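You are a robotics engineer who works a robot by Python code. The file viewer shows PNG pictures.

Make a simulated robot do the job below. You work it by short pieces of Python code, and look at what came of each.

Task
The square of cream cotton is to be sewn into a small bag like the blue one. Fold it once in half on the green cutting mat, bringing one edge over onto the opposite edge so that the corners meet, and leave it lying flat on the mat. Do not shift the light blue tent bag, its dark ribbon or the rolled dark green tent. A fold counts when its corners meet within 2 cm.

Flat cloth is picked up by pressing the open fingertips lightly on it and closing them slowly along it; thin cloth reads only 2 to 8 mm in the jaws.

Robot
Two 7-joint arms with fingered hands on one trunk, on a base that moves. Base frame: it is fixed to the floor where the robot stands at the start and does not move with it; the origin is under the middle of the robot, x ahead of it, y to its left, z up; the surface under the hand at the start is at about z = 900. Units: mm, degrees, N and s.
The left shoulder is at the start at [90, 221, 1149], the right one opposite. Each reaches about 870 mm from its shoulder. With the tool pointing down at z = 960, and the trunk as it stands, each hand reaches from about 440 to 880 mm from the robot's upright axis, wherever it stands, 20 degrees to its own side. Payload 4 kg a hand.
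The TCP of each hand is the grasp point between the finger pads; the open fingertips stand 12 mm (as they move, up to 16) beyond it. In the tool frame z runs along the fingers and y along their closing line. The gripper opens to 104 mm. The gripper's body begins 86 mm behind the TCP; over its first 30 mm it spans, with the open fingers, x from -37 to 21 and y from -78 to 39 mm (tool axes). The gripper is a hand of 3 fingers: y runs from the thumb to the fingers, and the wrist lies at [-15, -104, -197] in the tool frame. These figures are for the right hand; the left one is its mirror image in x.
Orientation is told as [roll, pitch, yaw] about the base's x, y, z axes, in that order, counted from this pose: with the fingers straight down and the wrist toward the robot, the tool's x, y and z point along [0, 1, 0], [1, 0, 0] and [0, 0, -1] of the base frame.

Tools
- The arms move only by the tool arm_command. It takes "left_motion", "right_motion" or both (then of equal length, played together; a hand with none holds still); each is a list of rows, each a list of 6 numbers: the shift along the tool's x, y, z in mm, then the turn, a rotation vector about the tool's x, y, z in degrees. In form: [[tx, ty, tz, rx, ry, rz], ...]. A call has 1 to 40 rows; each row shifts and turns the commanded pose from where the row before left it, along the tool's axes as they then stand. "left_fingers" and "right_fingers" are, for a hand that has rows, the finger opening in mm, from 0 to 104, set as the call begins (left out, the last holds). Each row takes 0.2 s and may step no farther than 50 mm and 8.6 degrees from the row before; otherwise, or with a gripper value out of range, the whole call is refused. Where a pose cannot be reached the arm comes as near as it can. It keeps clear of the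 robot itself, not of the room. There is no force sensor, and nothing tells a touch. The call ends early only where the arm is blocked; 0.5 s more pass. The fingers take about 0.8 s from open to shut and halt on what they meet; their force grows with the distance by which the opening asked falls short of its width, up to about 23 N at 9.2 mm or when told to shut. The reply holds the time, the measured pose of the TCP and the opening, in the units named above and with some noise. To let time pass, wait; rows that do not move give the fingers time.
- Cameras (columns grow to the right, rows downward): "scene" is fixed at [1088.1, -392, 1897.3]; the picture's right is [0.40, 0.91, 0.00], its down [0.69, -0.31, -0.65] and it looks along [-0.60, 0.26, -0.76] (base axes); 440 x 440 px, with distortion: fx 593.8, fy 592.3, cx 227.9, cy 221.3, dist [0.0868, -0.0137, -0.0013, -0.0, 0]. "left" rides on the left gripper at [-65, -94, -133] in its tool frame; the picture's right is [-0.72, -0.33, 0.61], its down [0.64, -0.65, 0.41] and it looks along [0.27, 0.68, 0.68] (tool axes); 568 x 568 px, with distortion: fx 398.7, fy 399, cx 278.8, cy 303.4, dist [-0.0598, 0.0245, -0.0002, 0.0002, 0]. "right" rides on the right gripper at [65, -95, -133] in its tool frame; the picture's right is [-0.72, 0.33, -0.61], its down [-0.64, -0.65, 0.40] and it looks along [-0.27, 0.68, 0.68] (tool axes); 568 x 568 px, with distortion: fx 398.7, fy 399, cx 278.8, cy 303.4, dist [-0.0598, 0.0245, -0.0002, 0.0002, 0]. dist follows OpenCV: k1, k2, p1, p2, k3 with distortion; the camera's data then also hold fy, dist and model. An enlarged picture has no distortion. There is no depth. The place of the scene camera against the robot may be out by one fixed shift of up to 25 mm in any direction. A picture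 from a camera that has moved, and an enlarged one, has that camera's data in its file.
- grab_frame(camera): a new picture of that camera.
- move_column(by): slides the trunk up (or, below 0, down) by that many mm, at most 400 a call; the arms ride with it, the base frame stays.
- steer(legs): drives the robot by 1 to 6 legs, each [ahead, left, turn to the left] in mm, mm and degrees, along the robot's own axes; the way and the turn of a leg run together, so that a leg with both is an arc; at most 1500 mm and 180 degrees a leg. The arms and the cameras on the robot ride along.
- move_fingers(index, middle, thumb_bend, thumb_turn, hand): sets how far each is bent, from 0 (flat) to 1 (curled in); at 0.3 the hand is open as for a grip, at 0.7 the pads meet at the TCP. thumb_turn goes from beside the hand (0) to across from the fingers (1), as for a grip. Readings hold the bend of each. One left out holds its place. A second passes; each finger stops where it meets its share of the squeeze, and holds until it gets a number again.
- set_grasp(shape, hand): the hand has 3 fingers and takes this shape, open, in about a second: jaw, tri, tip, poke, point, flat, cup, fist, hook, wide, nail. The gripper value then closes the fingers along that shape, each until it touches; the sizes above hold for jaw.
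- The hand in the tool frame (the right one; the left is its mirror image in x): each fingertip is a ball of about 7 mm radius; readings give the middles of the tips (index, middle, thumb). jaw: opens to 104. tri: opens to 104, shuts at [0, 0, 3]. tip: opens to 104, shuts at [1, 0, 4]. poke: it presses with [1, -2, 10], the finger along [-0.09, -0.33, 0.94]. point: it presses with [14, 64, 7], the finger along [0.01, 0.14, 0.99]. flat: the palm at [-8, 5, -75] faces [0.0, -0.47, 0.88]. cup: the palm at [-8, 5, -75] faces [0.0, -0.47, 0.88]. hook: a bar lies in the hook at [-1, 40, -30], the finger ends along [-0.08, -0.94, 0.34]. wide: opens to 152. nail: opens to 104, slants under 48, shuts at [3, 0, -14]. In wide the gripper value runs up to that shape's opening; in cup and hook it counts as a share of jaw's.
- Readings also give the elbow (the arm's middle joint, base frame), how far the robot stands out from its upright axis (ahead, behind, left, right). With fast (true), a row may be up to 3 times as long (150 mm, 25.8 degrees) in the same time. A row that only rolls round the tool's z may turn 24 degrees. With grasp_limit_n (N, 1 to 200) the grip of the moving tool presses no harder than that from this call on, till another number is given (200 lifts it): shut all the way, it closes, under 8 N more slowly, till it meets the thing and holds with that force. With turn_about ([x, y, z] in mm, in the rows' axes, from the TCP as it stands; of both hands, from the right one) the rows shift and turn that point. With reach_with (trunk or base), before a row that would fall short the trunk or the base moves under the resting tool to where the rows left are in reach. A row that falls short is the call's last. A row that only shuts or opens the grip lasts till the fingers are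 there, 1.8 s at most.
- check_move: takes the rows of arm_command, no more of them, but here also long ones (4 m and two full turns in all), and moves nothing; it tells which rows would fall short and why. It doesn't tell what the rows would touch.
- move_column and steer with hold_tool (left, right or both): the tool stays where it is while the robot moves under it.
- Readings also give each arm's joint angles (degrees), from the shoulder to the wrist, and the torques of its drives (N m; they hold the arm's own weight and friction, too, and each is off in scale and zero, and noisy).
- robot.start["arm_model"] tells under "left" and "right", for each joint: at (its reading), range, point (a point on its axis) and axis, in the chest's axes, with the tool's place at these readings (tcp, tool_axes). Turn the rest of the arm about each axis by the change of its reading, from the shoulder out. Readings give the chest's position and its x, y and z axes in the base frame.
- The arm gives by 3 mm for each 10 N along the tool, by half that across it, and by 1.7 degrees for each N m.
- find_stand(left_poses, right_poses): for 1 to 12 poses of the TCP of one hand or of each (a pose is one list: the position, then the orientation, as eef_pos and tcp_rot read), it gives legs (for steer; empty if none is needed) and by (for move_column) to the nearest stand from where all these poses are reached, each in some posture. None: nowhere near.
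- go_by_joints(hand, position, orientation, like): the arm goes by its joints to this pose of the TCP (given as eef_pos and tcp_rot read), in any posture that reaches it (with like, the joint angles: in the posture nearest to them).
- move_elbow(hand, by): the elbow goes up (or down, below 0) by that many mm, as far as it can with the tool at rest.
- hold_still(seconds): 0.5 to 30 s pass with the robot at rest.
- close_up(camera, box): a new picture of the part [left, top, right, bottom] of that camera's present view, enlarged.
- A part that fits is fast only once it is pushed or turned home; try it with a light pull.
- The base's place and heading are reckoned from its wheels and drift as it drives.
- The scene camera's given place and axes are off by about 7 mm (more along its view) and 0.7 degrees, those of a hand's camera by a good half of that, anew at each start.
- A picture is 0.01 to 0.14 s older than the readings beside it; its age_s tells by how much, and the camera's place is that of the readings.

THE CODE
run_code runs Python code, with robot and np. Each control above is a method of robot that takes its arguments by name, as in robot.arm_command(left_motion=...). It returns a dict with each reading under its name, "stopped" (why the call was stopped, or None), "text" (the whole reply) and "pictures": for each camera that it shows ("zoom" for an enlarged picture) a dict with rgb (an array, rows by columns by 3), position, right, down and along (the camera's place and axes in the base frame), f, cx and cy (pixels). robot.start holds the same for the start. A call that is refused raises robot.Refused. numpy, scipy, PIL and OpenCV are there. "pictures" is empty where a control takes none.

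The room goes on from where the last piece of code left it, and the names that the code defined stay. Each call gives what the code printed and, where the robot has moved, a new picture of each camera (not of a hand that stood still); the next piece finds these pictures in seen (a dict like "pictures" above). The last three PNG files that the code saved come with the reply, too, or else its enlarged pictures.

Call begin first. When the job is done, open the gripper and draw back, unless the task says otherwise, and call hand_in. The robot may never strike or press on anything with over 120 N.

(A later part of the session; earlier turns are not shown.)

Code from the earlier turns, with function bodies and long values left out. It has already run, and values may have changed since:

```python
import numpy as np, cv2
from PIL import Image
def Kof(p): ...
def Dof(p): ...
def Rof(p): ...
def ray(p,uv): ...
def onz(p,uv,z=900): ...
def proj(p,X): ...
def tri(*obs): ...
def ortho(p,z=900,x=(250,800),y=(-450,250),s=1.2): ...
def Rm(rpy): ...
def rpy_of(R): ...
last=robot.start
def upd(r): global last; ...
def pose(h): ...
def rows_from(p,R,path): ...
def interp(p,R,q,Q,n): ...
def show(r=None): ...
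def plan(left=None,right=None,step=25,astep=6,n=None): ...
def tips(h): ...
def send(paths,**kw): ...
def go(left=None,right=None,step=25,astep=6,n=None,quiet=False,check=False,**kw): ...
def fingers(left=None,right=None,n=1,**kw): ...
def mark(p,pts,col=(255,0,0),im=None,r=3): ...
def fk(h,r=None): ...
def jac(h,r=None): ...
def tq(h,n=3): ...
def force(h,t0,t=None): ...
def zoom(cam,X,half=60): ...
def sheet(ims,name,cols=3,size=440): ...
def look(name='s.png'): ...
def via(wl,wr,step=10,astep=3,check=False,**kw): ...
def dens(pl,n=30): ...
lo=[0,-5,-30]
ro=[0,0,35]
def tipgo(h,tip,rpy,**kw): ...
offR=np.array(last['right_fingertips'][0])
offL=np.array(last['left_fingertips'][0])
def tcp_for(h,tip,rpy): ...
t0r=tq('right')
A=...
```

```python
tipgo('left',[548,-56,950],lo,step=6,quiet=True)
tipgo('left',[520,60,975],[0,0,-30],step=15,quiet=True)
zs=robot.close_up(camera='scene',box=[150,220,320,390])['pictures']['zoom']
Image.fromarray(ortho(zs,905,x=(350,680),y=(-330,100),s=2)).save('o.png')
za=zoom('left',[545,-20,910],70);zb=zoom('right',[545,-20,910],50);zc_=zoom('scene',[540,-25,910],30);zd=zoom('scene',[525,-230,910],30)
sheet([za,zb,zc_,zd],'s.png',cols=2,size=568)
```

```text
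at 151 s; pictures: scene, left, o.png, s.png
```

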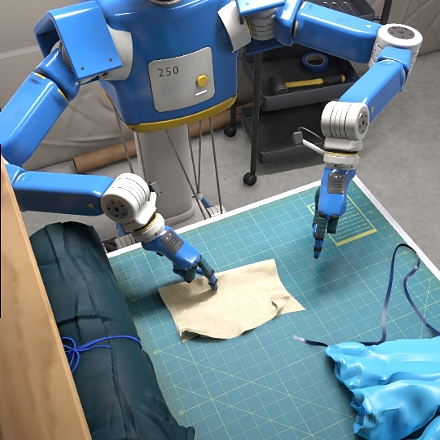

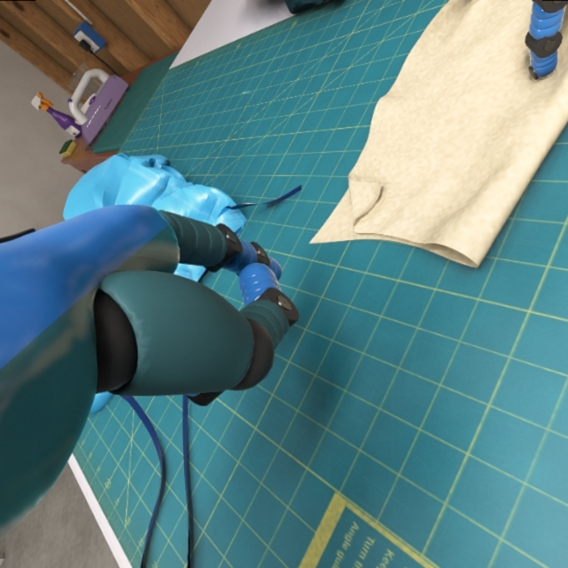

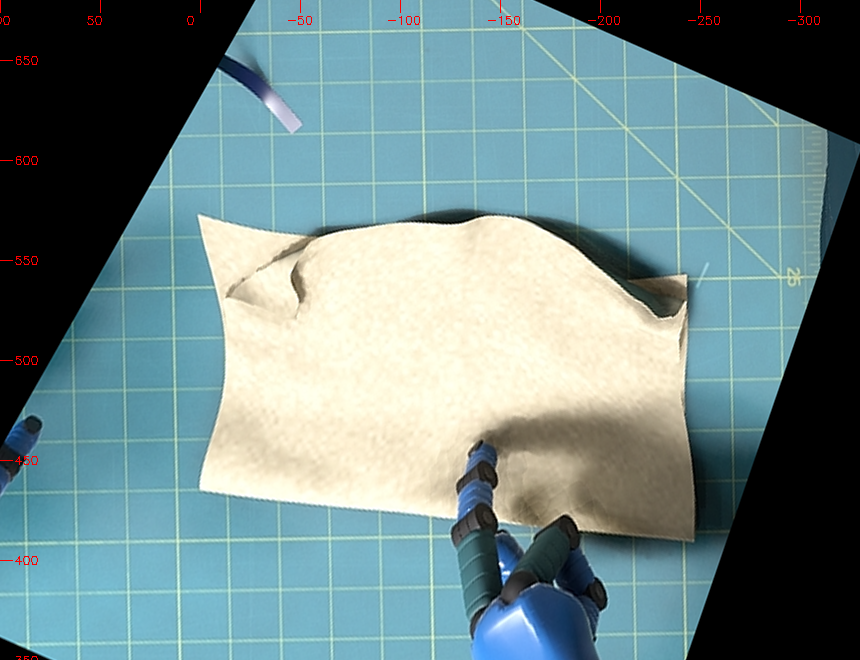

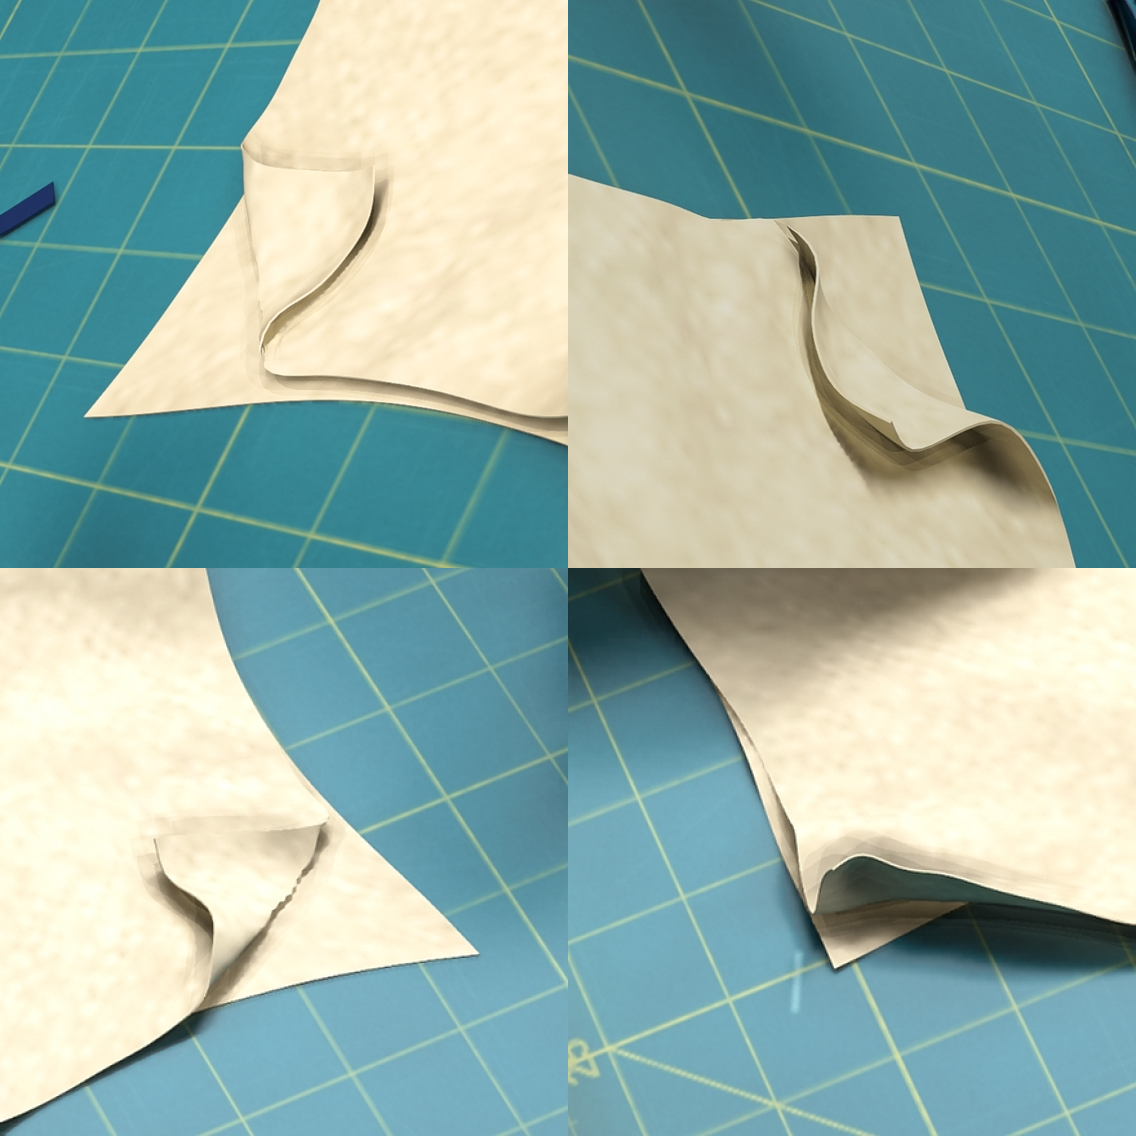

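```python
print('tip',tri((za,(374,167)),(zb,(325,422))), tri((za,(374,167)),(zc_,(155,271))))
print('crease left end',tri((za,(262,350)),(zb,(222,230))))
print('crease far end',tri((za,(243,147)),(zb,(450,428))))
print('FL low',tri((za,(85,417)),(zb,(331,216))),onz(za,(85,417),903))
eb=[(zb,u) for u in dens([(222,230),(245,255),(249,280),(246,320),(255,355),(285,395),(325,422),(335,442),(348,448),(400,428),(435,421),(465,450),(488,505)])]
for p,u in [(za,(372,205)),(za,(350,245)),(za,(320,285)),(za,(285,312)),(za,(330,170)),(za,(270,165))]:
    c=[tri((p,u),e) for e in eb];c=[x for x in c if 900<x[0][2]<945];b=min(c,key=lambda x:x[1][0]);print(u,b)
```

```text
tip (array([536. , -43.7, 912.3]), [0.5, 0.5]) (array([542.5, -48.1, 905.9]), [0.5, 0.5])
crease left end (array([543.6,  -8. , 907.6]), [0.9, 0.9])
crease far end (array([561.8, -43.3, 915.8]), [2.3, 2.3])
FL low (array([582.9,   8.4, 902. ]), [0.6, 0.6]) [582.7   8.5 903. ]
(372, 205) (array([535.5, -38.3, 909.4]), [0.0, 0.0])
(350, 245) (array([538.5, -31.8, 906.4]), [0.0, 0.0])
(320, 285) (array([535. , -19.7, 912.6]), [0.0, 0.0])
(285, 312) (array([542.1, -15.5, 908.9]), [0.5, 0.5])
(330, 170) (array([546.6, -43.9, 911.2]), [0.1, 0.1])
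(270, 165) (array([558. , -42.6, 914.1]), [0.0, 0.0])
at 151 s; pictures: none, as the robot has not moved
```

```python
lo=[0,-5,-8]
tipgo('left',[519,-52,950],lo,step=15,quiet=True)
tipgo('left',[519,-52,916],lo,step=5,quiet=True)
t0=tq('left');print(tips('left')[0])
tipgo('left',[519,-52,910],lo,step=2,quiet=True);print(tips('left')[0],force('left',t0))
A=[zoom('right',[545,-30,912],60),zoom('scene',[540,-30,912],35)]
for x,y,z in((532,-45,910),(545,-37,910)):
    tipgo('left',[x,y,z],lo,step=2,quiet=True);print(tips('left')[0],force('left',t0))
    A+=[zoom('right',[545,-30,912],60),zoom('scene',[540,-30,912],35)]
sheet(A[0::2]+A[1::2],'s.png')
```

```text
[519.1 -50.2 918.7]
[519.6 -50.4 913.2] [ 0.8 -0.6 -0.9]
[534.4 -43.1 914.6] [ 0.6  0.1 -0.7]
[546.7 -34.8 913.1] [ 0.4  0.3 -0.2]
at 162 s; pictures: scene, right, left, s.png
```

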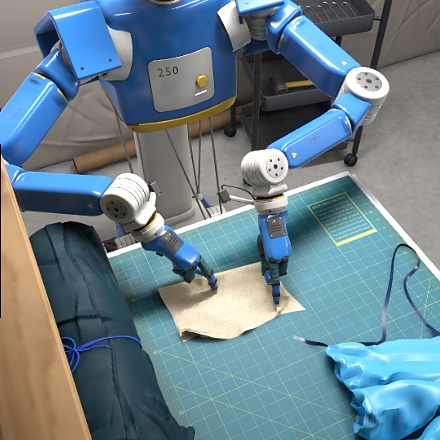

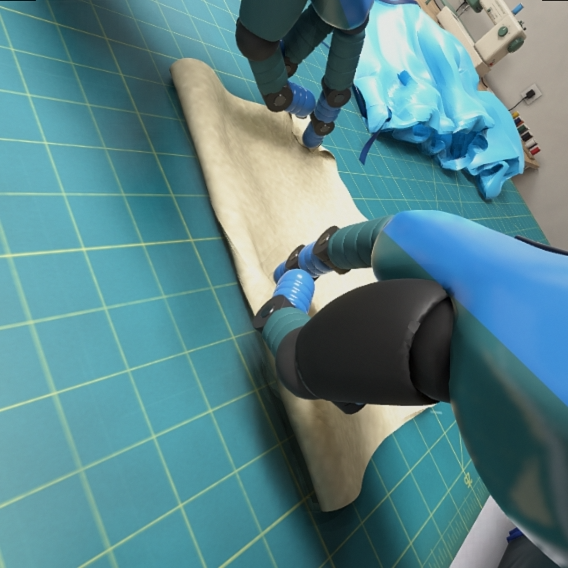

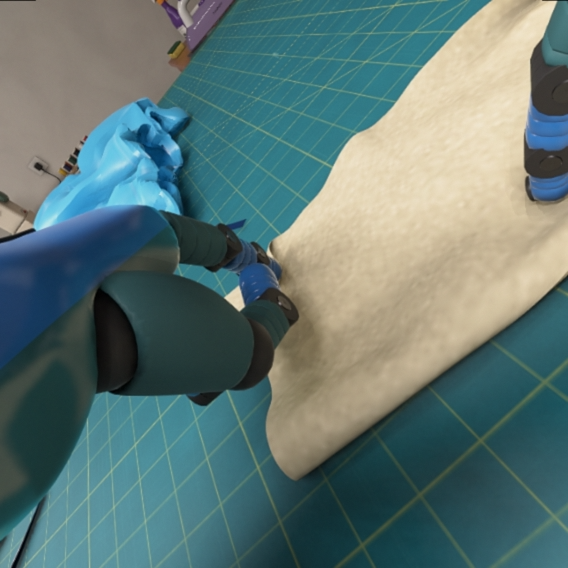

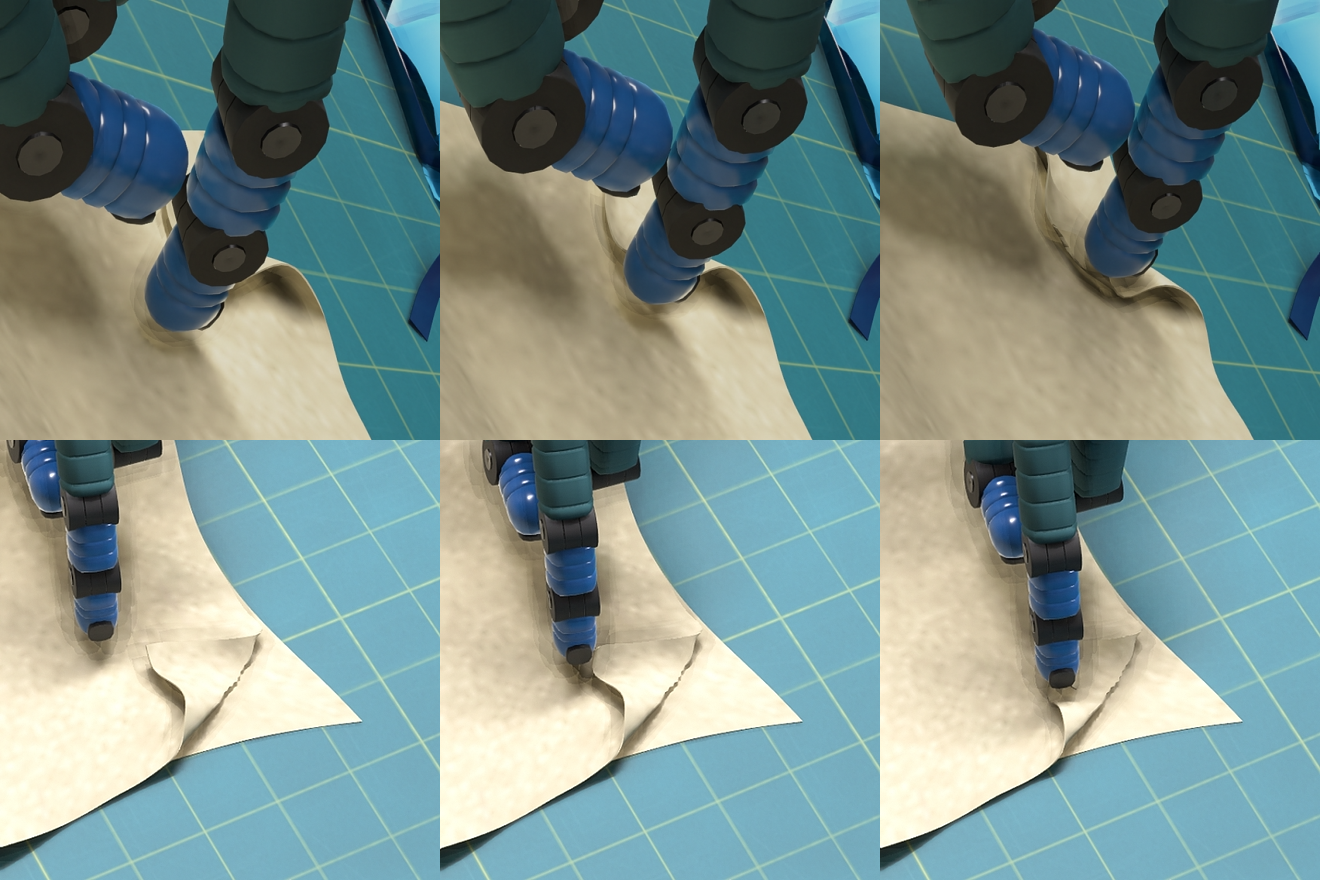

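```python
tipgo('left',[541,-39,909],lo,step=2,quiet=True)
for z in (908,907,906,905):
    tipgo('left',[541,-39,z],lo,n=2,quiet=True);d=np.array(last['left_joint torques'][4:])-t0[4:]
    print(z,tips('left')[0],force('left',t0),np.round(d,2).tolist())
    if np.abs(d).max()>0.15:break
zt=z
A=[zoom('right',[545,-30,912],60),zoom('scene',[550,-25,912],35)]
for x,y in((549,-35),(557,-31)):
    tipgo('left',[x,y,zt],lo,step=2,quiet=True);print(tips('left')[0],force('left',t0))
    A+=[zoom('right',[545,-30,912],60),zoom('scene',[550,-25,912],35)]
sheet(A[0::2]+A[1::2],'s.png')
```

```text
908 [542.3 -38.2 911.2] [-0.4  0.2  0.3] [-0.03, 0.04, 0.02]
907 [542.4 -36.3 911.7] [-0.8  0.6  0.8] [-0.04, 0.13, -0.06]
906 [542.3 -35.7 910.4] [-0.2 -0.3  0.1] [-0.04, -0.07, 0.03]
905 [541.6 -34.2 909.6] [ 0.1  0.4 -0.2] [0.05, 0.11, 0.02]
[551.8 -32.4 912.4] [ 1.2  0.1 -1.7]
[560.2 -28.1 913.2] [ 0.1  0.3 -0.4]
at 169 s; pictures: scene, left, s.png
```

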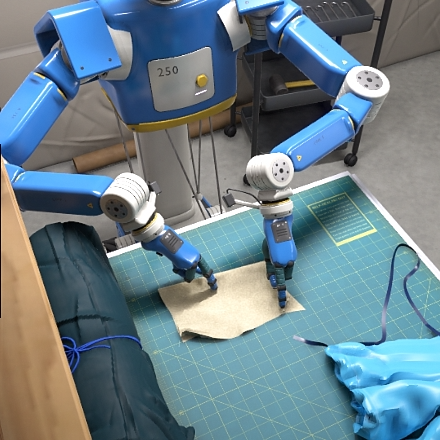

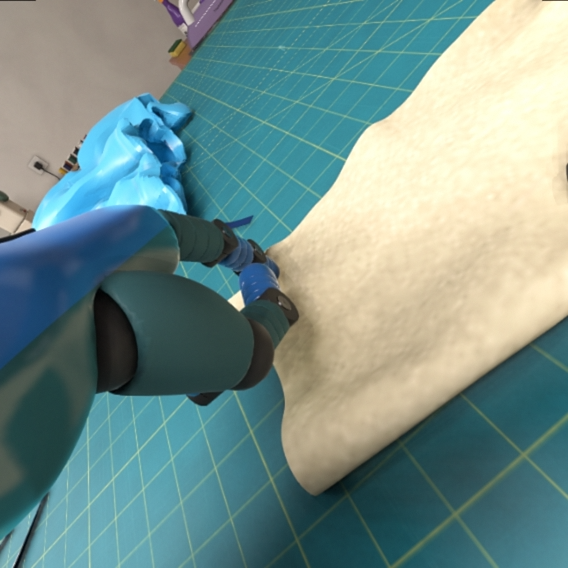

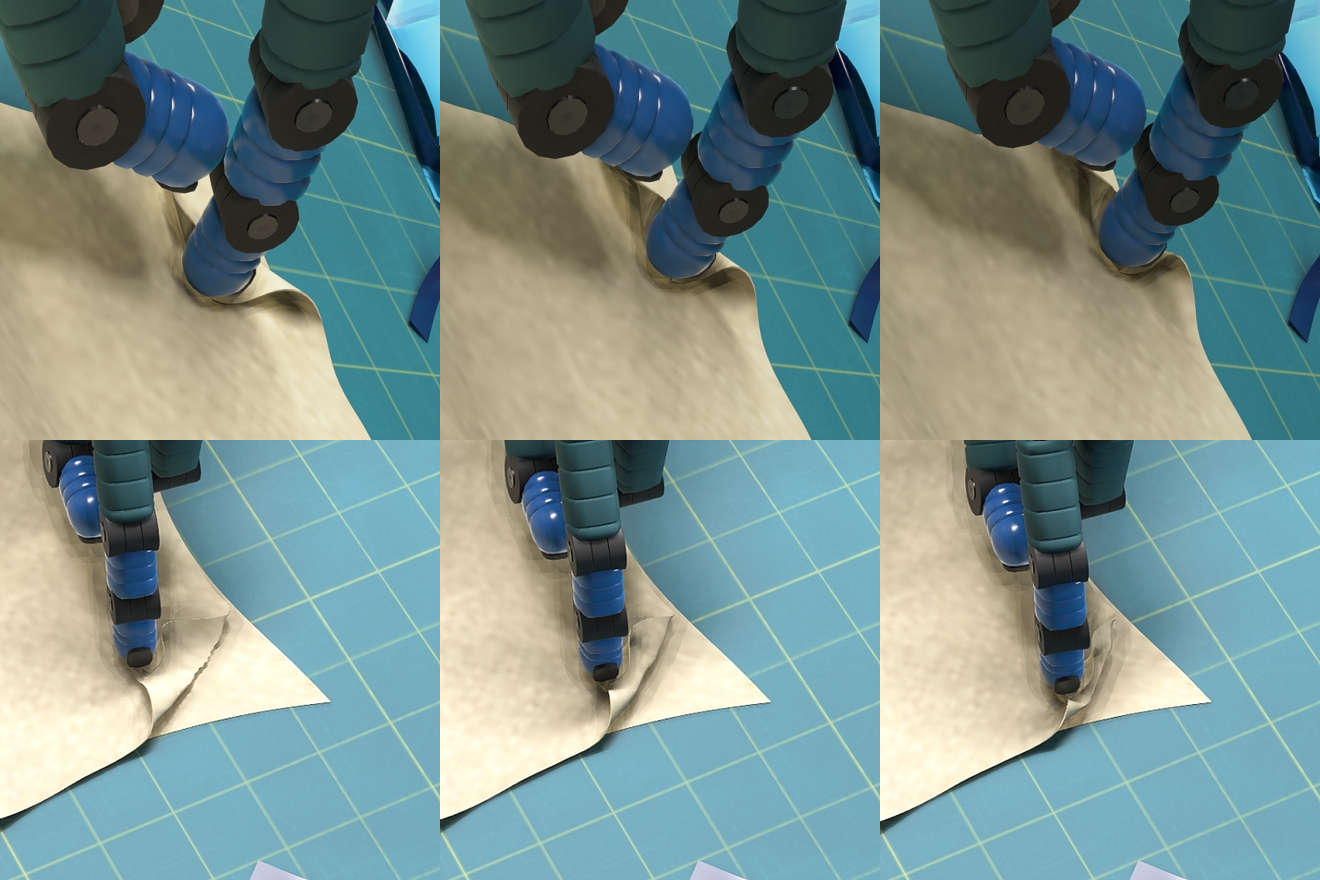

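```python
A=[]
for x,y in((564,-25),(571,-18),(579,-11)):
    tipgo('left',[x,y,zt],lo,step=2,quiet=True);print(tips('left')[0],force('left',t0))
    A+=[zoom('right',[560,-25,912],60),zoom('scene',[555,-20,912],35)]
sheet(A[0::2]+A[1::2],'s.png')
```

```text
[566.1 -20.7 910.8] [ 0.6  0.5 -0.6]
[572.9 -16.  910.2] [ 0.4  0.  -0.3]
[579.2  -9.3 910.4] [ 0.2  0.3 -0.2]
at 174 s; pictures: scene, right, left, s.png
```

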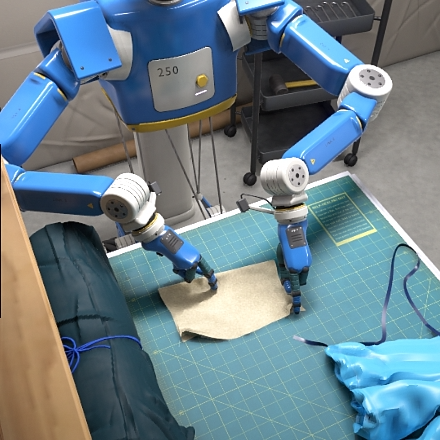

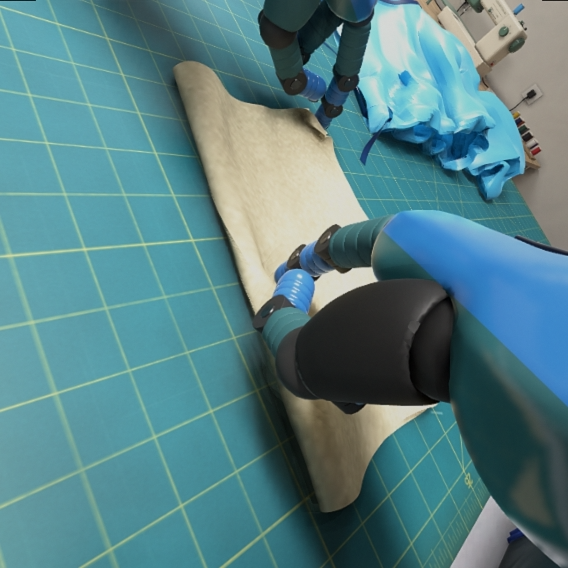

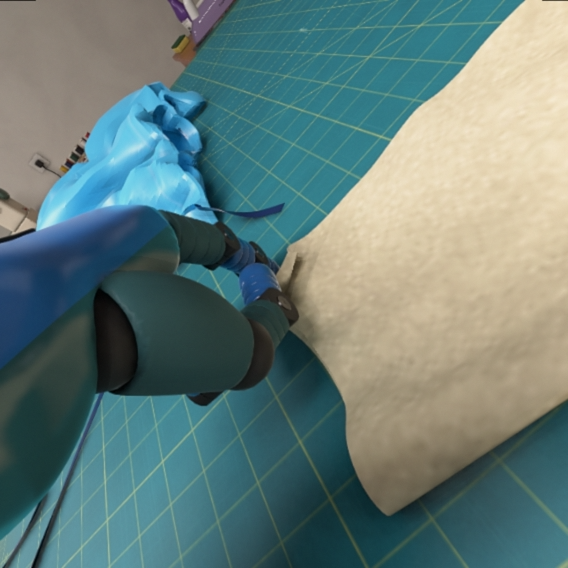

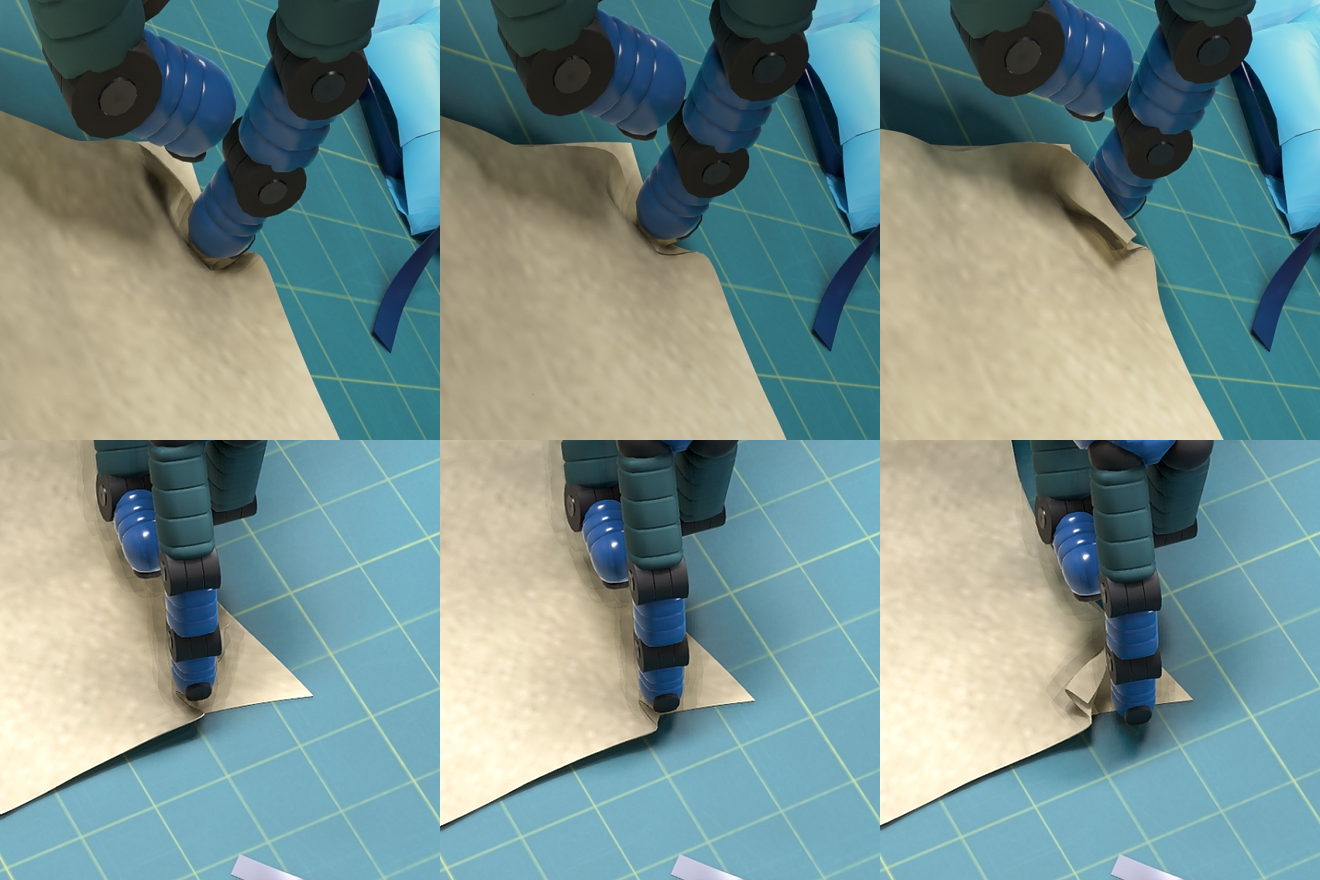

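```python
tipgo('left',[583,-8,950],lo,step=6,quiet=True)
tipgo('left',[560,50,960],[0,0,-30],step=15,quiet=True)
C=[562,-22,910]
za=zoom('left',C,50);zb=zoom('right',C,47);zc_=zoom('scene',C,25)
zs=robot.close_up(camera='scene',box=[150,220,320,390])['pictures']['zoom']
sheet([za,zb,zc_,zs],'s.png',cols=2,size=568)
```

```text
at 177 s; pictures: scene, right, left, s.png
```

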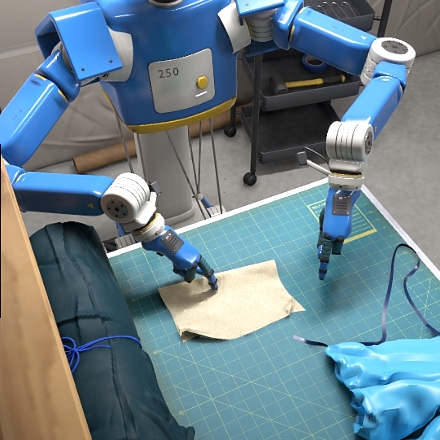

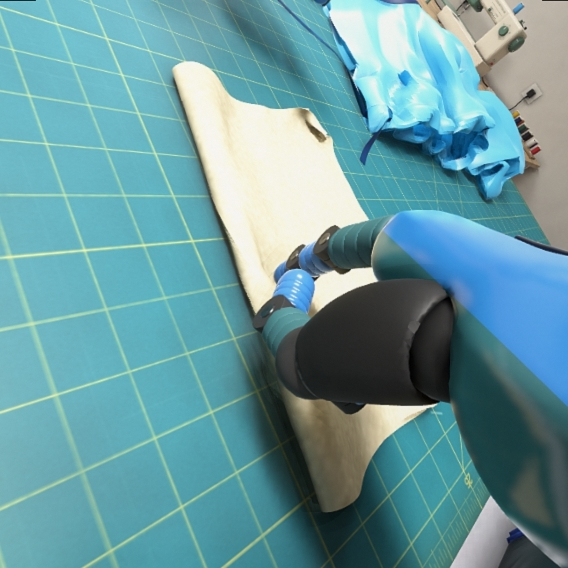

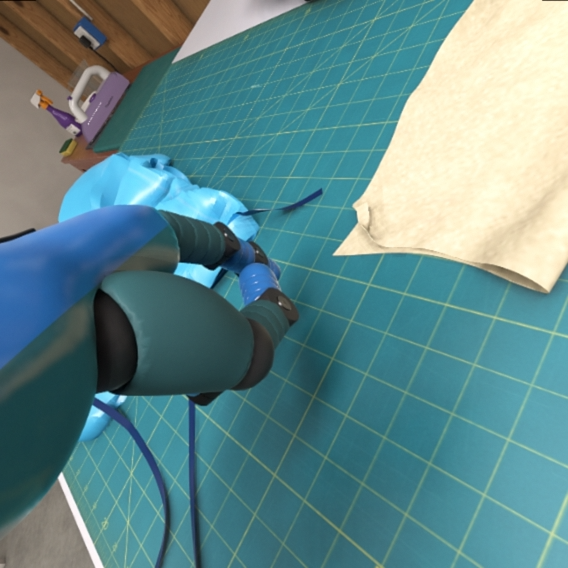

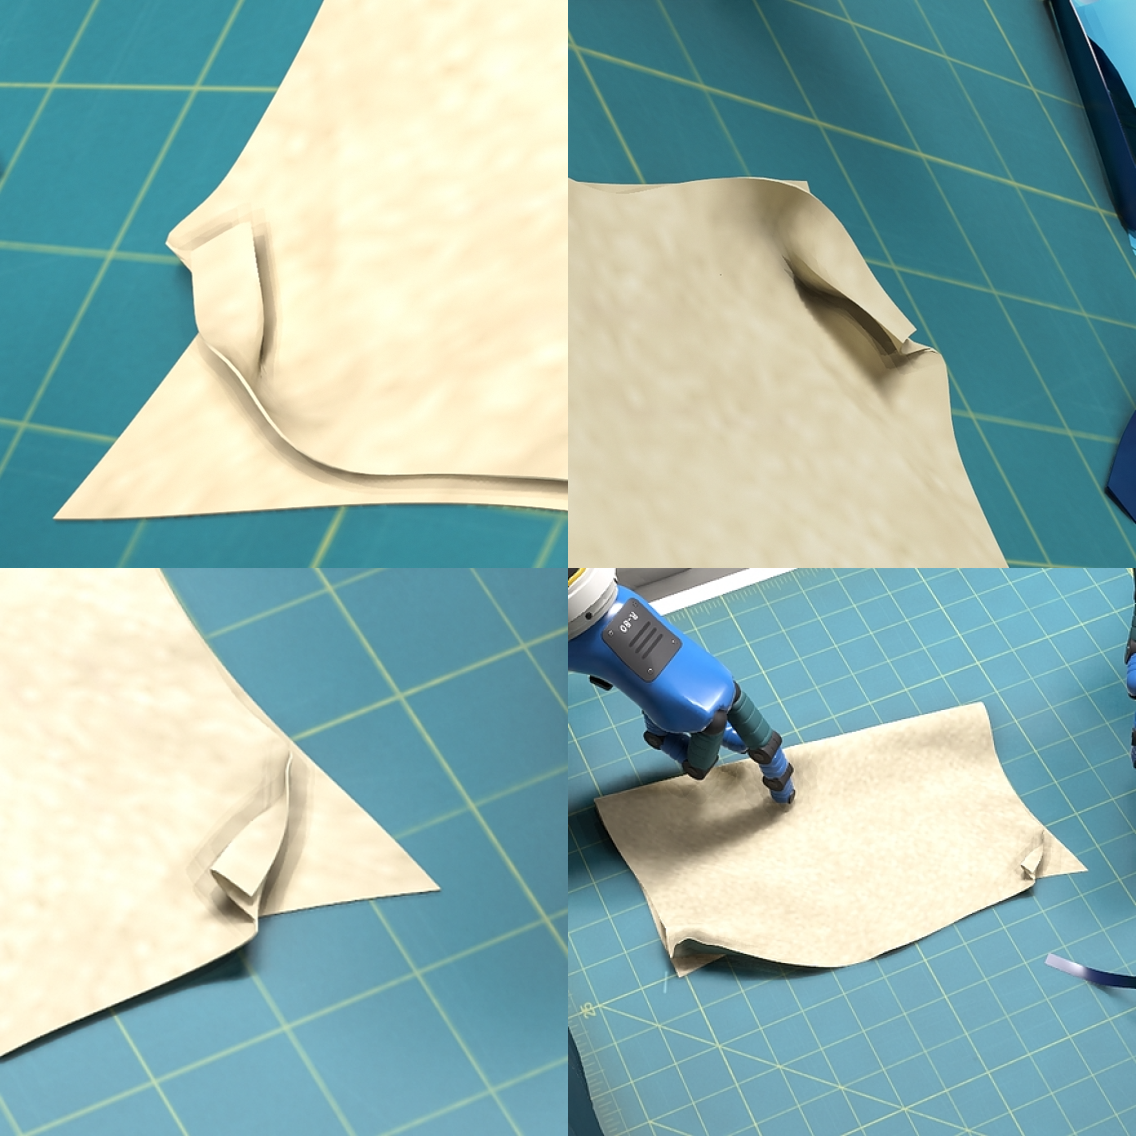

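```python
print('tip',tri((za,(192,273)),(zc_,(252,329))),tri((zb,(348,331)),(zc_,(252,329))),tri((za,(192,273)),(zb,(348,331))))
print('fold2',tri((za,(250,223)),(zc_,(211,303))),tri((zb,(337,343)),(zc_,(211,303))),tri((za,(250,223)),(zb,(337,343))))
print('fold1',tri((za,(167,242)),(zc_,(257,362))),tri((za,(167,242)),(zb,(370,350))))
print('FL',tri((za,(53,519)),(zc_,(440,321))),tri((za,(53,519)),(zb,(238,181))),onz(za,(53,519),903),onz(zc_,(440,321),903))
print('apex',tri((za,(262,375)),(zb,(222,262))))
for u in [(200,335),(245,385),(300,450),(370,473)]: print(u,onz(za,u,910),onz(za,u,918))
kw=dict(x=(520,610),y=(-65,25),s=6)
Image.fromarray(np.hstack([ortho(za,912,**kw),ortho(zb,912,**kw),ortho(zc_,912,**kw)])).save('o.png')
```

```text
tip (array([583.2, -26.5, 902.6]), [0.7, 0.7]) (array([582.6, -23.3, 903.8]), [3.0, 3.0]) (array([577.3, -23.7, 907.9]), [0.5, 0.5])
fold2 (array([575.4, -32.5, 905.7]), [0.4, 0.4]) (array([574. , -28.8, 905.8]), [3.4, 3.4]) (array([569.4, -28.9, 910.4]), [1.2, 1.2])
fold1 (array([590.4, -30. , 902.2]), [1.5, 1.5]) (array([581.5, -26.4, 908.5]), [1.5, 1.5])
FL (array([593.4,  10.6, 896.7]), [5.2, 5.2]) (array([584.3,   8.9, 901.1]), [1.5, 1.5]) [584.4   8.7 903. ] [598.7  12.8 903. ]
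apex (array([562.1, -12.6, 904.8]), [1.1, 1.1])
(200, 335) [570.3 -14.8 910. ] [563.1 -10.6 918. ]
(245, 385) [560.7  -9.3 910. ] [553.9  -5.3 918. ]
(300, 450) [549.4  -2.5 910. ] [543.1   1.2 918. ]
(370, 473) [539.6  -1.2 910. ] [533.7   2.5 918. ]
at 177 s; pictures: o.png
```

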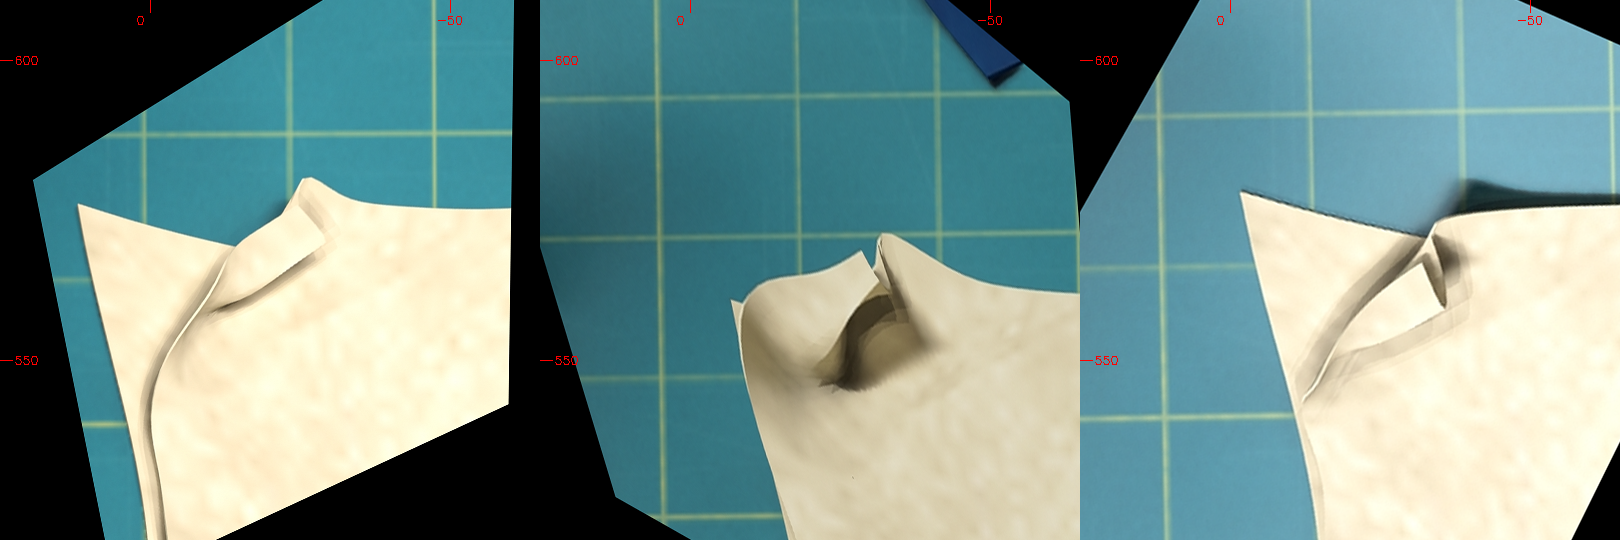

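```python
def fixS(p):
    q=dict(p);q['position']=np.array(p['position'])+np.array([10.,7.5,0]);return q
zc2=fixS(zc_)
print('FL',onz(zc2,(440,321),903))
print('tip',tri((za,(192,273)),(zb,(348,331)),(zc2,(252,329))),'fold2',tri((za,(250,223)),(zb,(337,343)),(zc2,(211,303))),'fold1',tri((za,(167,242)),(zb,(370,350)),(zc2,(257,362))))
lo=[0,-5,-8]
tipgo('left',[570,-25,945],lo,step=15,quiet=True)
tipgo('left',[570,-25,922],lo,step=5,quiet=True)
t0=tq('left');print(tips('left')[0])
sheet([zoom('right',[570,-20,912],47),zoom('scene',[565,-25,915],25)],'s.png',cols=2,size=568)
```

```text
FL [608.7  20.3 903. ]
tip (array([587.4, -21. , 901.7]), [7.5, 3.4, 6.2]) fold2 (array([579.1, -26.7, 904.4]), [7.3, 3.8, 6.1]) fold1 (array([593.8, -23.7, 901. ]), [8.8, 4.8, 7.1])
[570.2 -24.  927.9]
at 182 s; pictures: scene, right, left, s.png
```

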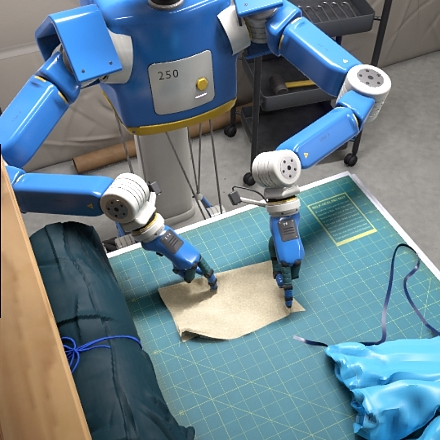

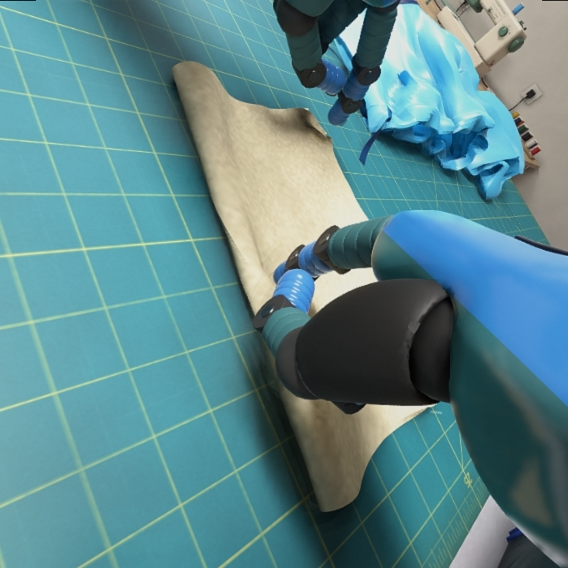

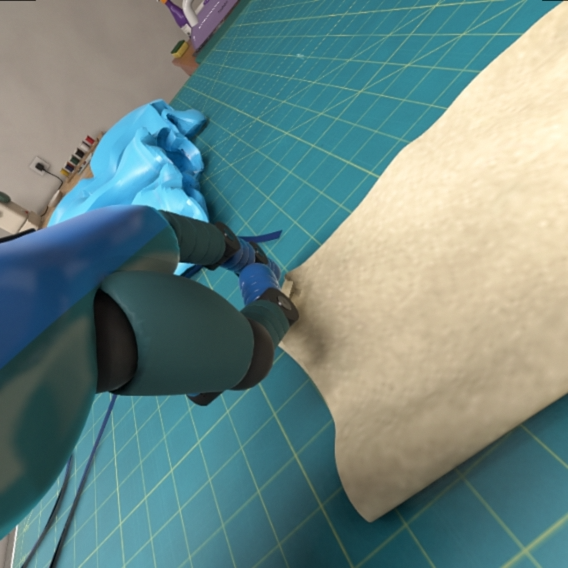

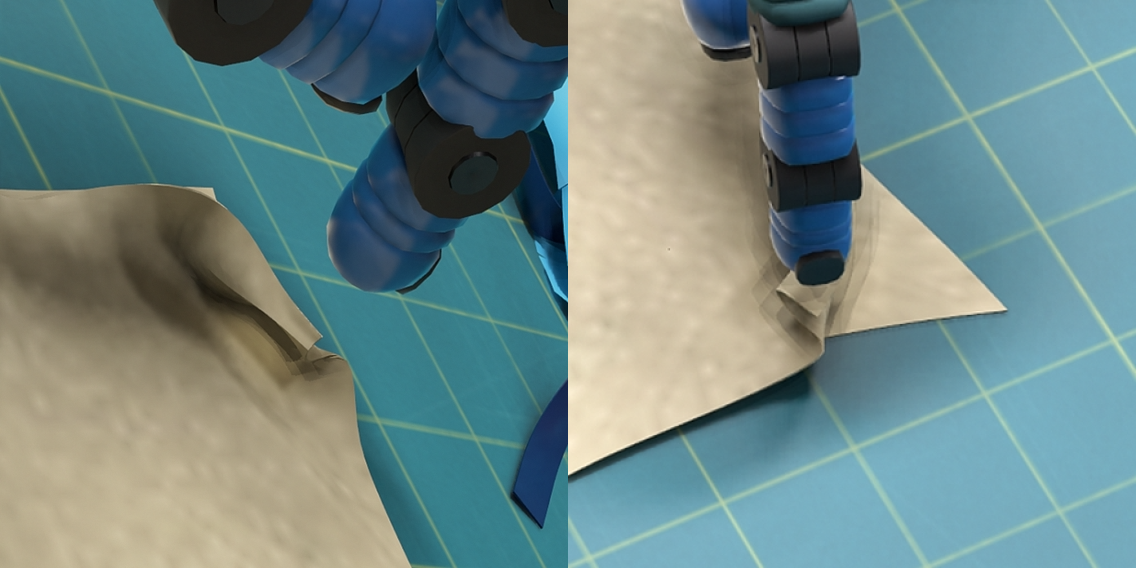

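```python
k=440/568;S_=lambda u,v:(u*k,v*k)
print('FL',onz(zc2,S_(440,321),903))
print('tip',tri((za,(192,273)),(zb,(348,331)),(zc2,S_(252,329))),'fold2',tri((za,(250,223)),(zb,(337,343)),(zc2,S_(211,303))),'fold1',tri((za,(167,242)),(zb,(370,350)),(zc2,S_(257,362))))
```

```text
FL [583.5   9.3 903. ]
tip (array([575.8, -23.6, 908.9]), [0.9, 1.0, 0.8]) fold2 (array([568.9, -28.6, 910.9]), [1.2, 1.3, 0.6]) fold1 (array([581.2, -26.1, 908.8]), [1.6, 1.6, 0.6])
at 182 s; pictures: none, as the robot has not moved
```

```python
tipgo('left',[571,-23.5,910],lo,step=3,quiet=True)
for z in (907,905,904,903,902,901):
    tipgo('left',[571,-23.5,z],lo,n=2,quiet=True);d=np.array(last['left_joint torques'][4:])-t0[4:]
    print(z,tips('left')[0],force('left',t0),np.round(d,2).tolist())
    if np.abs(d).max()>0.17:break
zt=z
A=[zoom('right',[572,-15,912],47),zoom('scene',[572,-15,912],25)]
for x,y in((576,-16),(581,-8)):
    tipgo('left',[x,y,zt],lo,step=2,quiet=True);print(tips('left')[0],force('left',t0))
    A+=[zoom('right',[572,-15,912],47),zoom('scene',[572,-15,912],25)]
sheet(A[0::2]+A[1::2],'s.png')
```

```text
907 [571.4 -21.7 912.5] [-0.2 -0.   0.2] [-0.02, -0.01, -0.0]
905 [570.9 -22.3 910.3] [-1.1  0.4  1.9] [0.01, 0.02, 0.01]
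904 [572.6 -23.7 909.5] [-0.6 -0.5  2.4] [0.09, -0.23, 0.03]
[578.3 -16.9 908.8] [-0.4 -0.9  3.2]
[583.9  -6.2 909.2] [-0.1 -0.5  2. ]
at 190 s; pictures: scene, left, s.png
```

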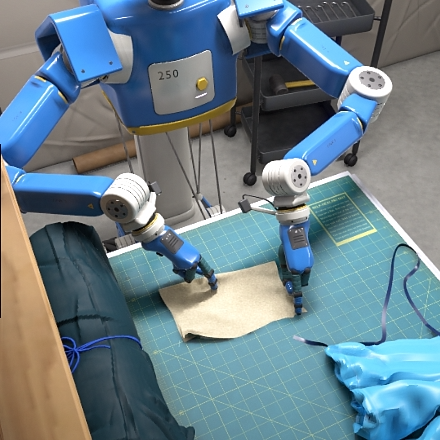

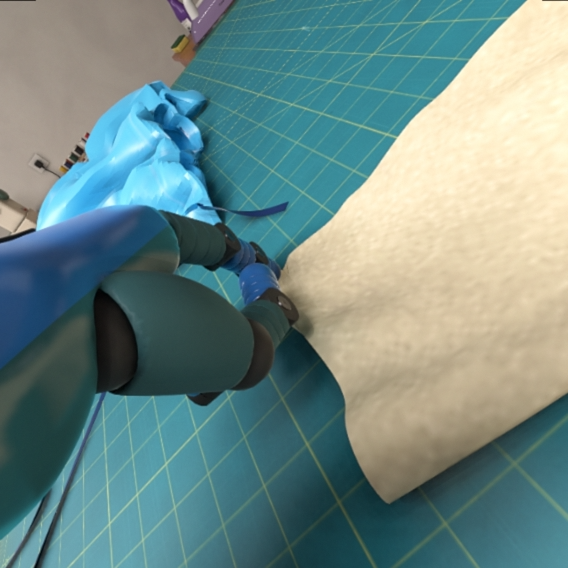

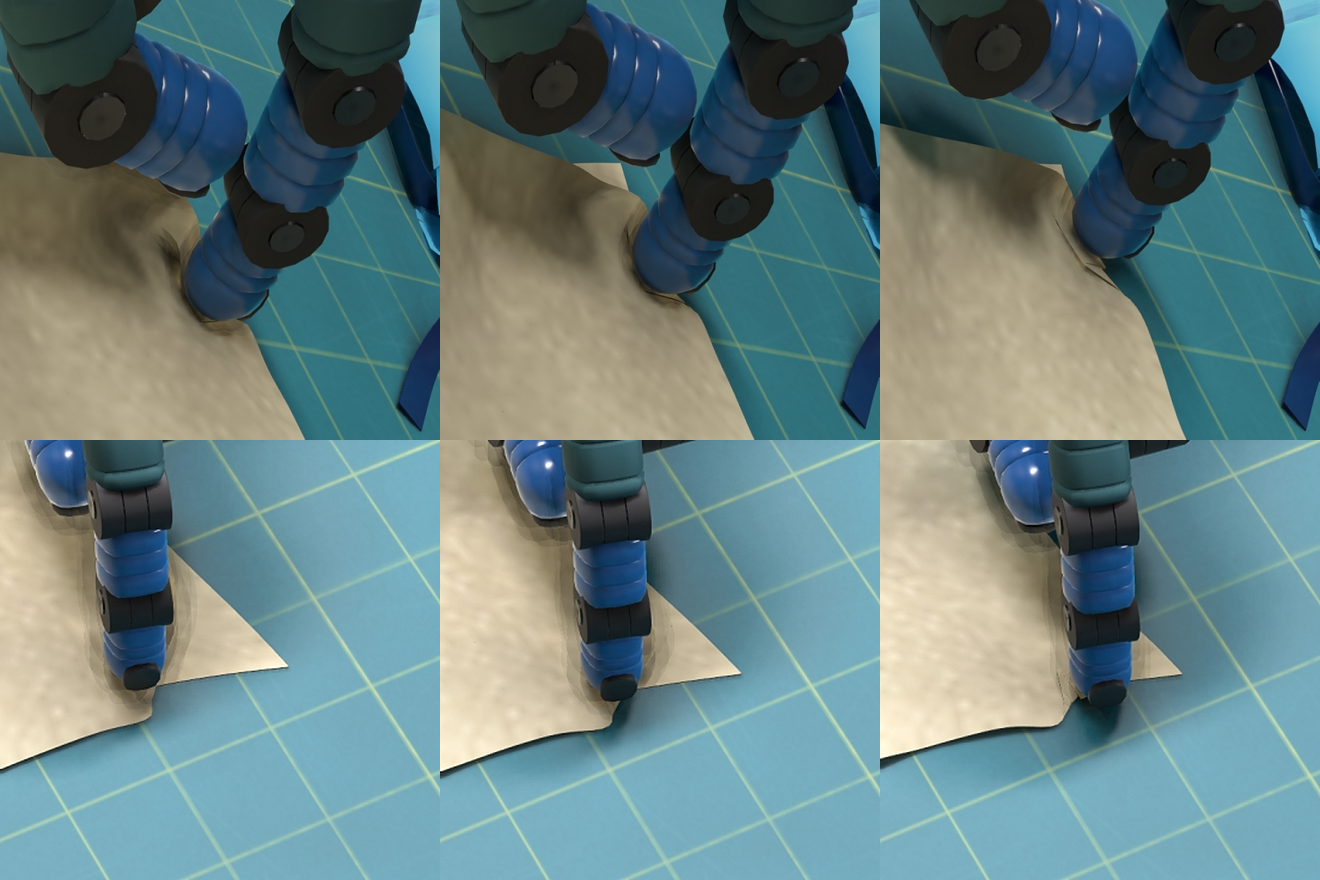

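```python
tipgo('left',[583,0,zt],lo,step=2,quiet=True);print(tips('left')[0],force('left',t0))
A=[zoom('right',[578,-10,912],47),zoom('scene',[578,-10,912],25)]
tipgo('left',[583,0,920],lo,step=3,quiet=True)
tipgo('left',[583,0,950],lo,step=8,quiet=True)
tipgo('left',[560,55,960],[0,0,-30],step=15,quiet=True)
C=[572,-12,908]
za=zoom('left',C,50);zb=zoom('right',C,47);zc_=fixS(zoom('scene',C,25))
zs=fixS(robot.close_up(camera='scene',box=[150,220,320,390])['pictures']['zoom'])
Image.fromarray(ortho(zs,905,x=(380,680),y=(-300,100),s=2)).save('o.png')
sheet(A+[zs,za,zb,zc_],'s.png')
```

```text
[586.9   2.6 908.7] [ 0.7 -0.3  0.1]
at 196 s; pictures: scene, right, left, o.png, s.png
```

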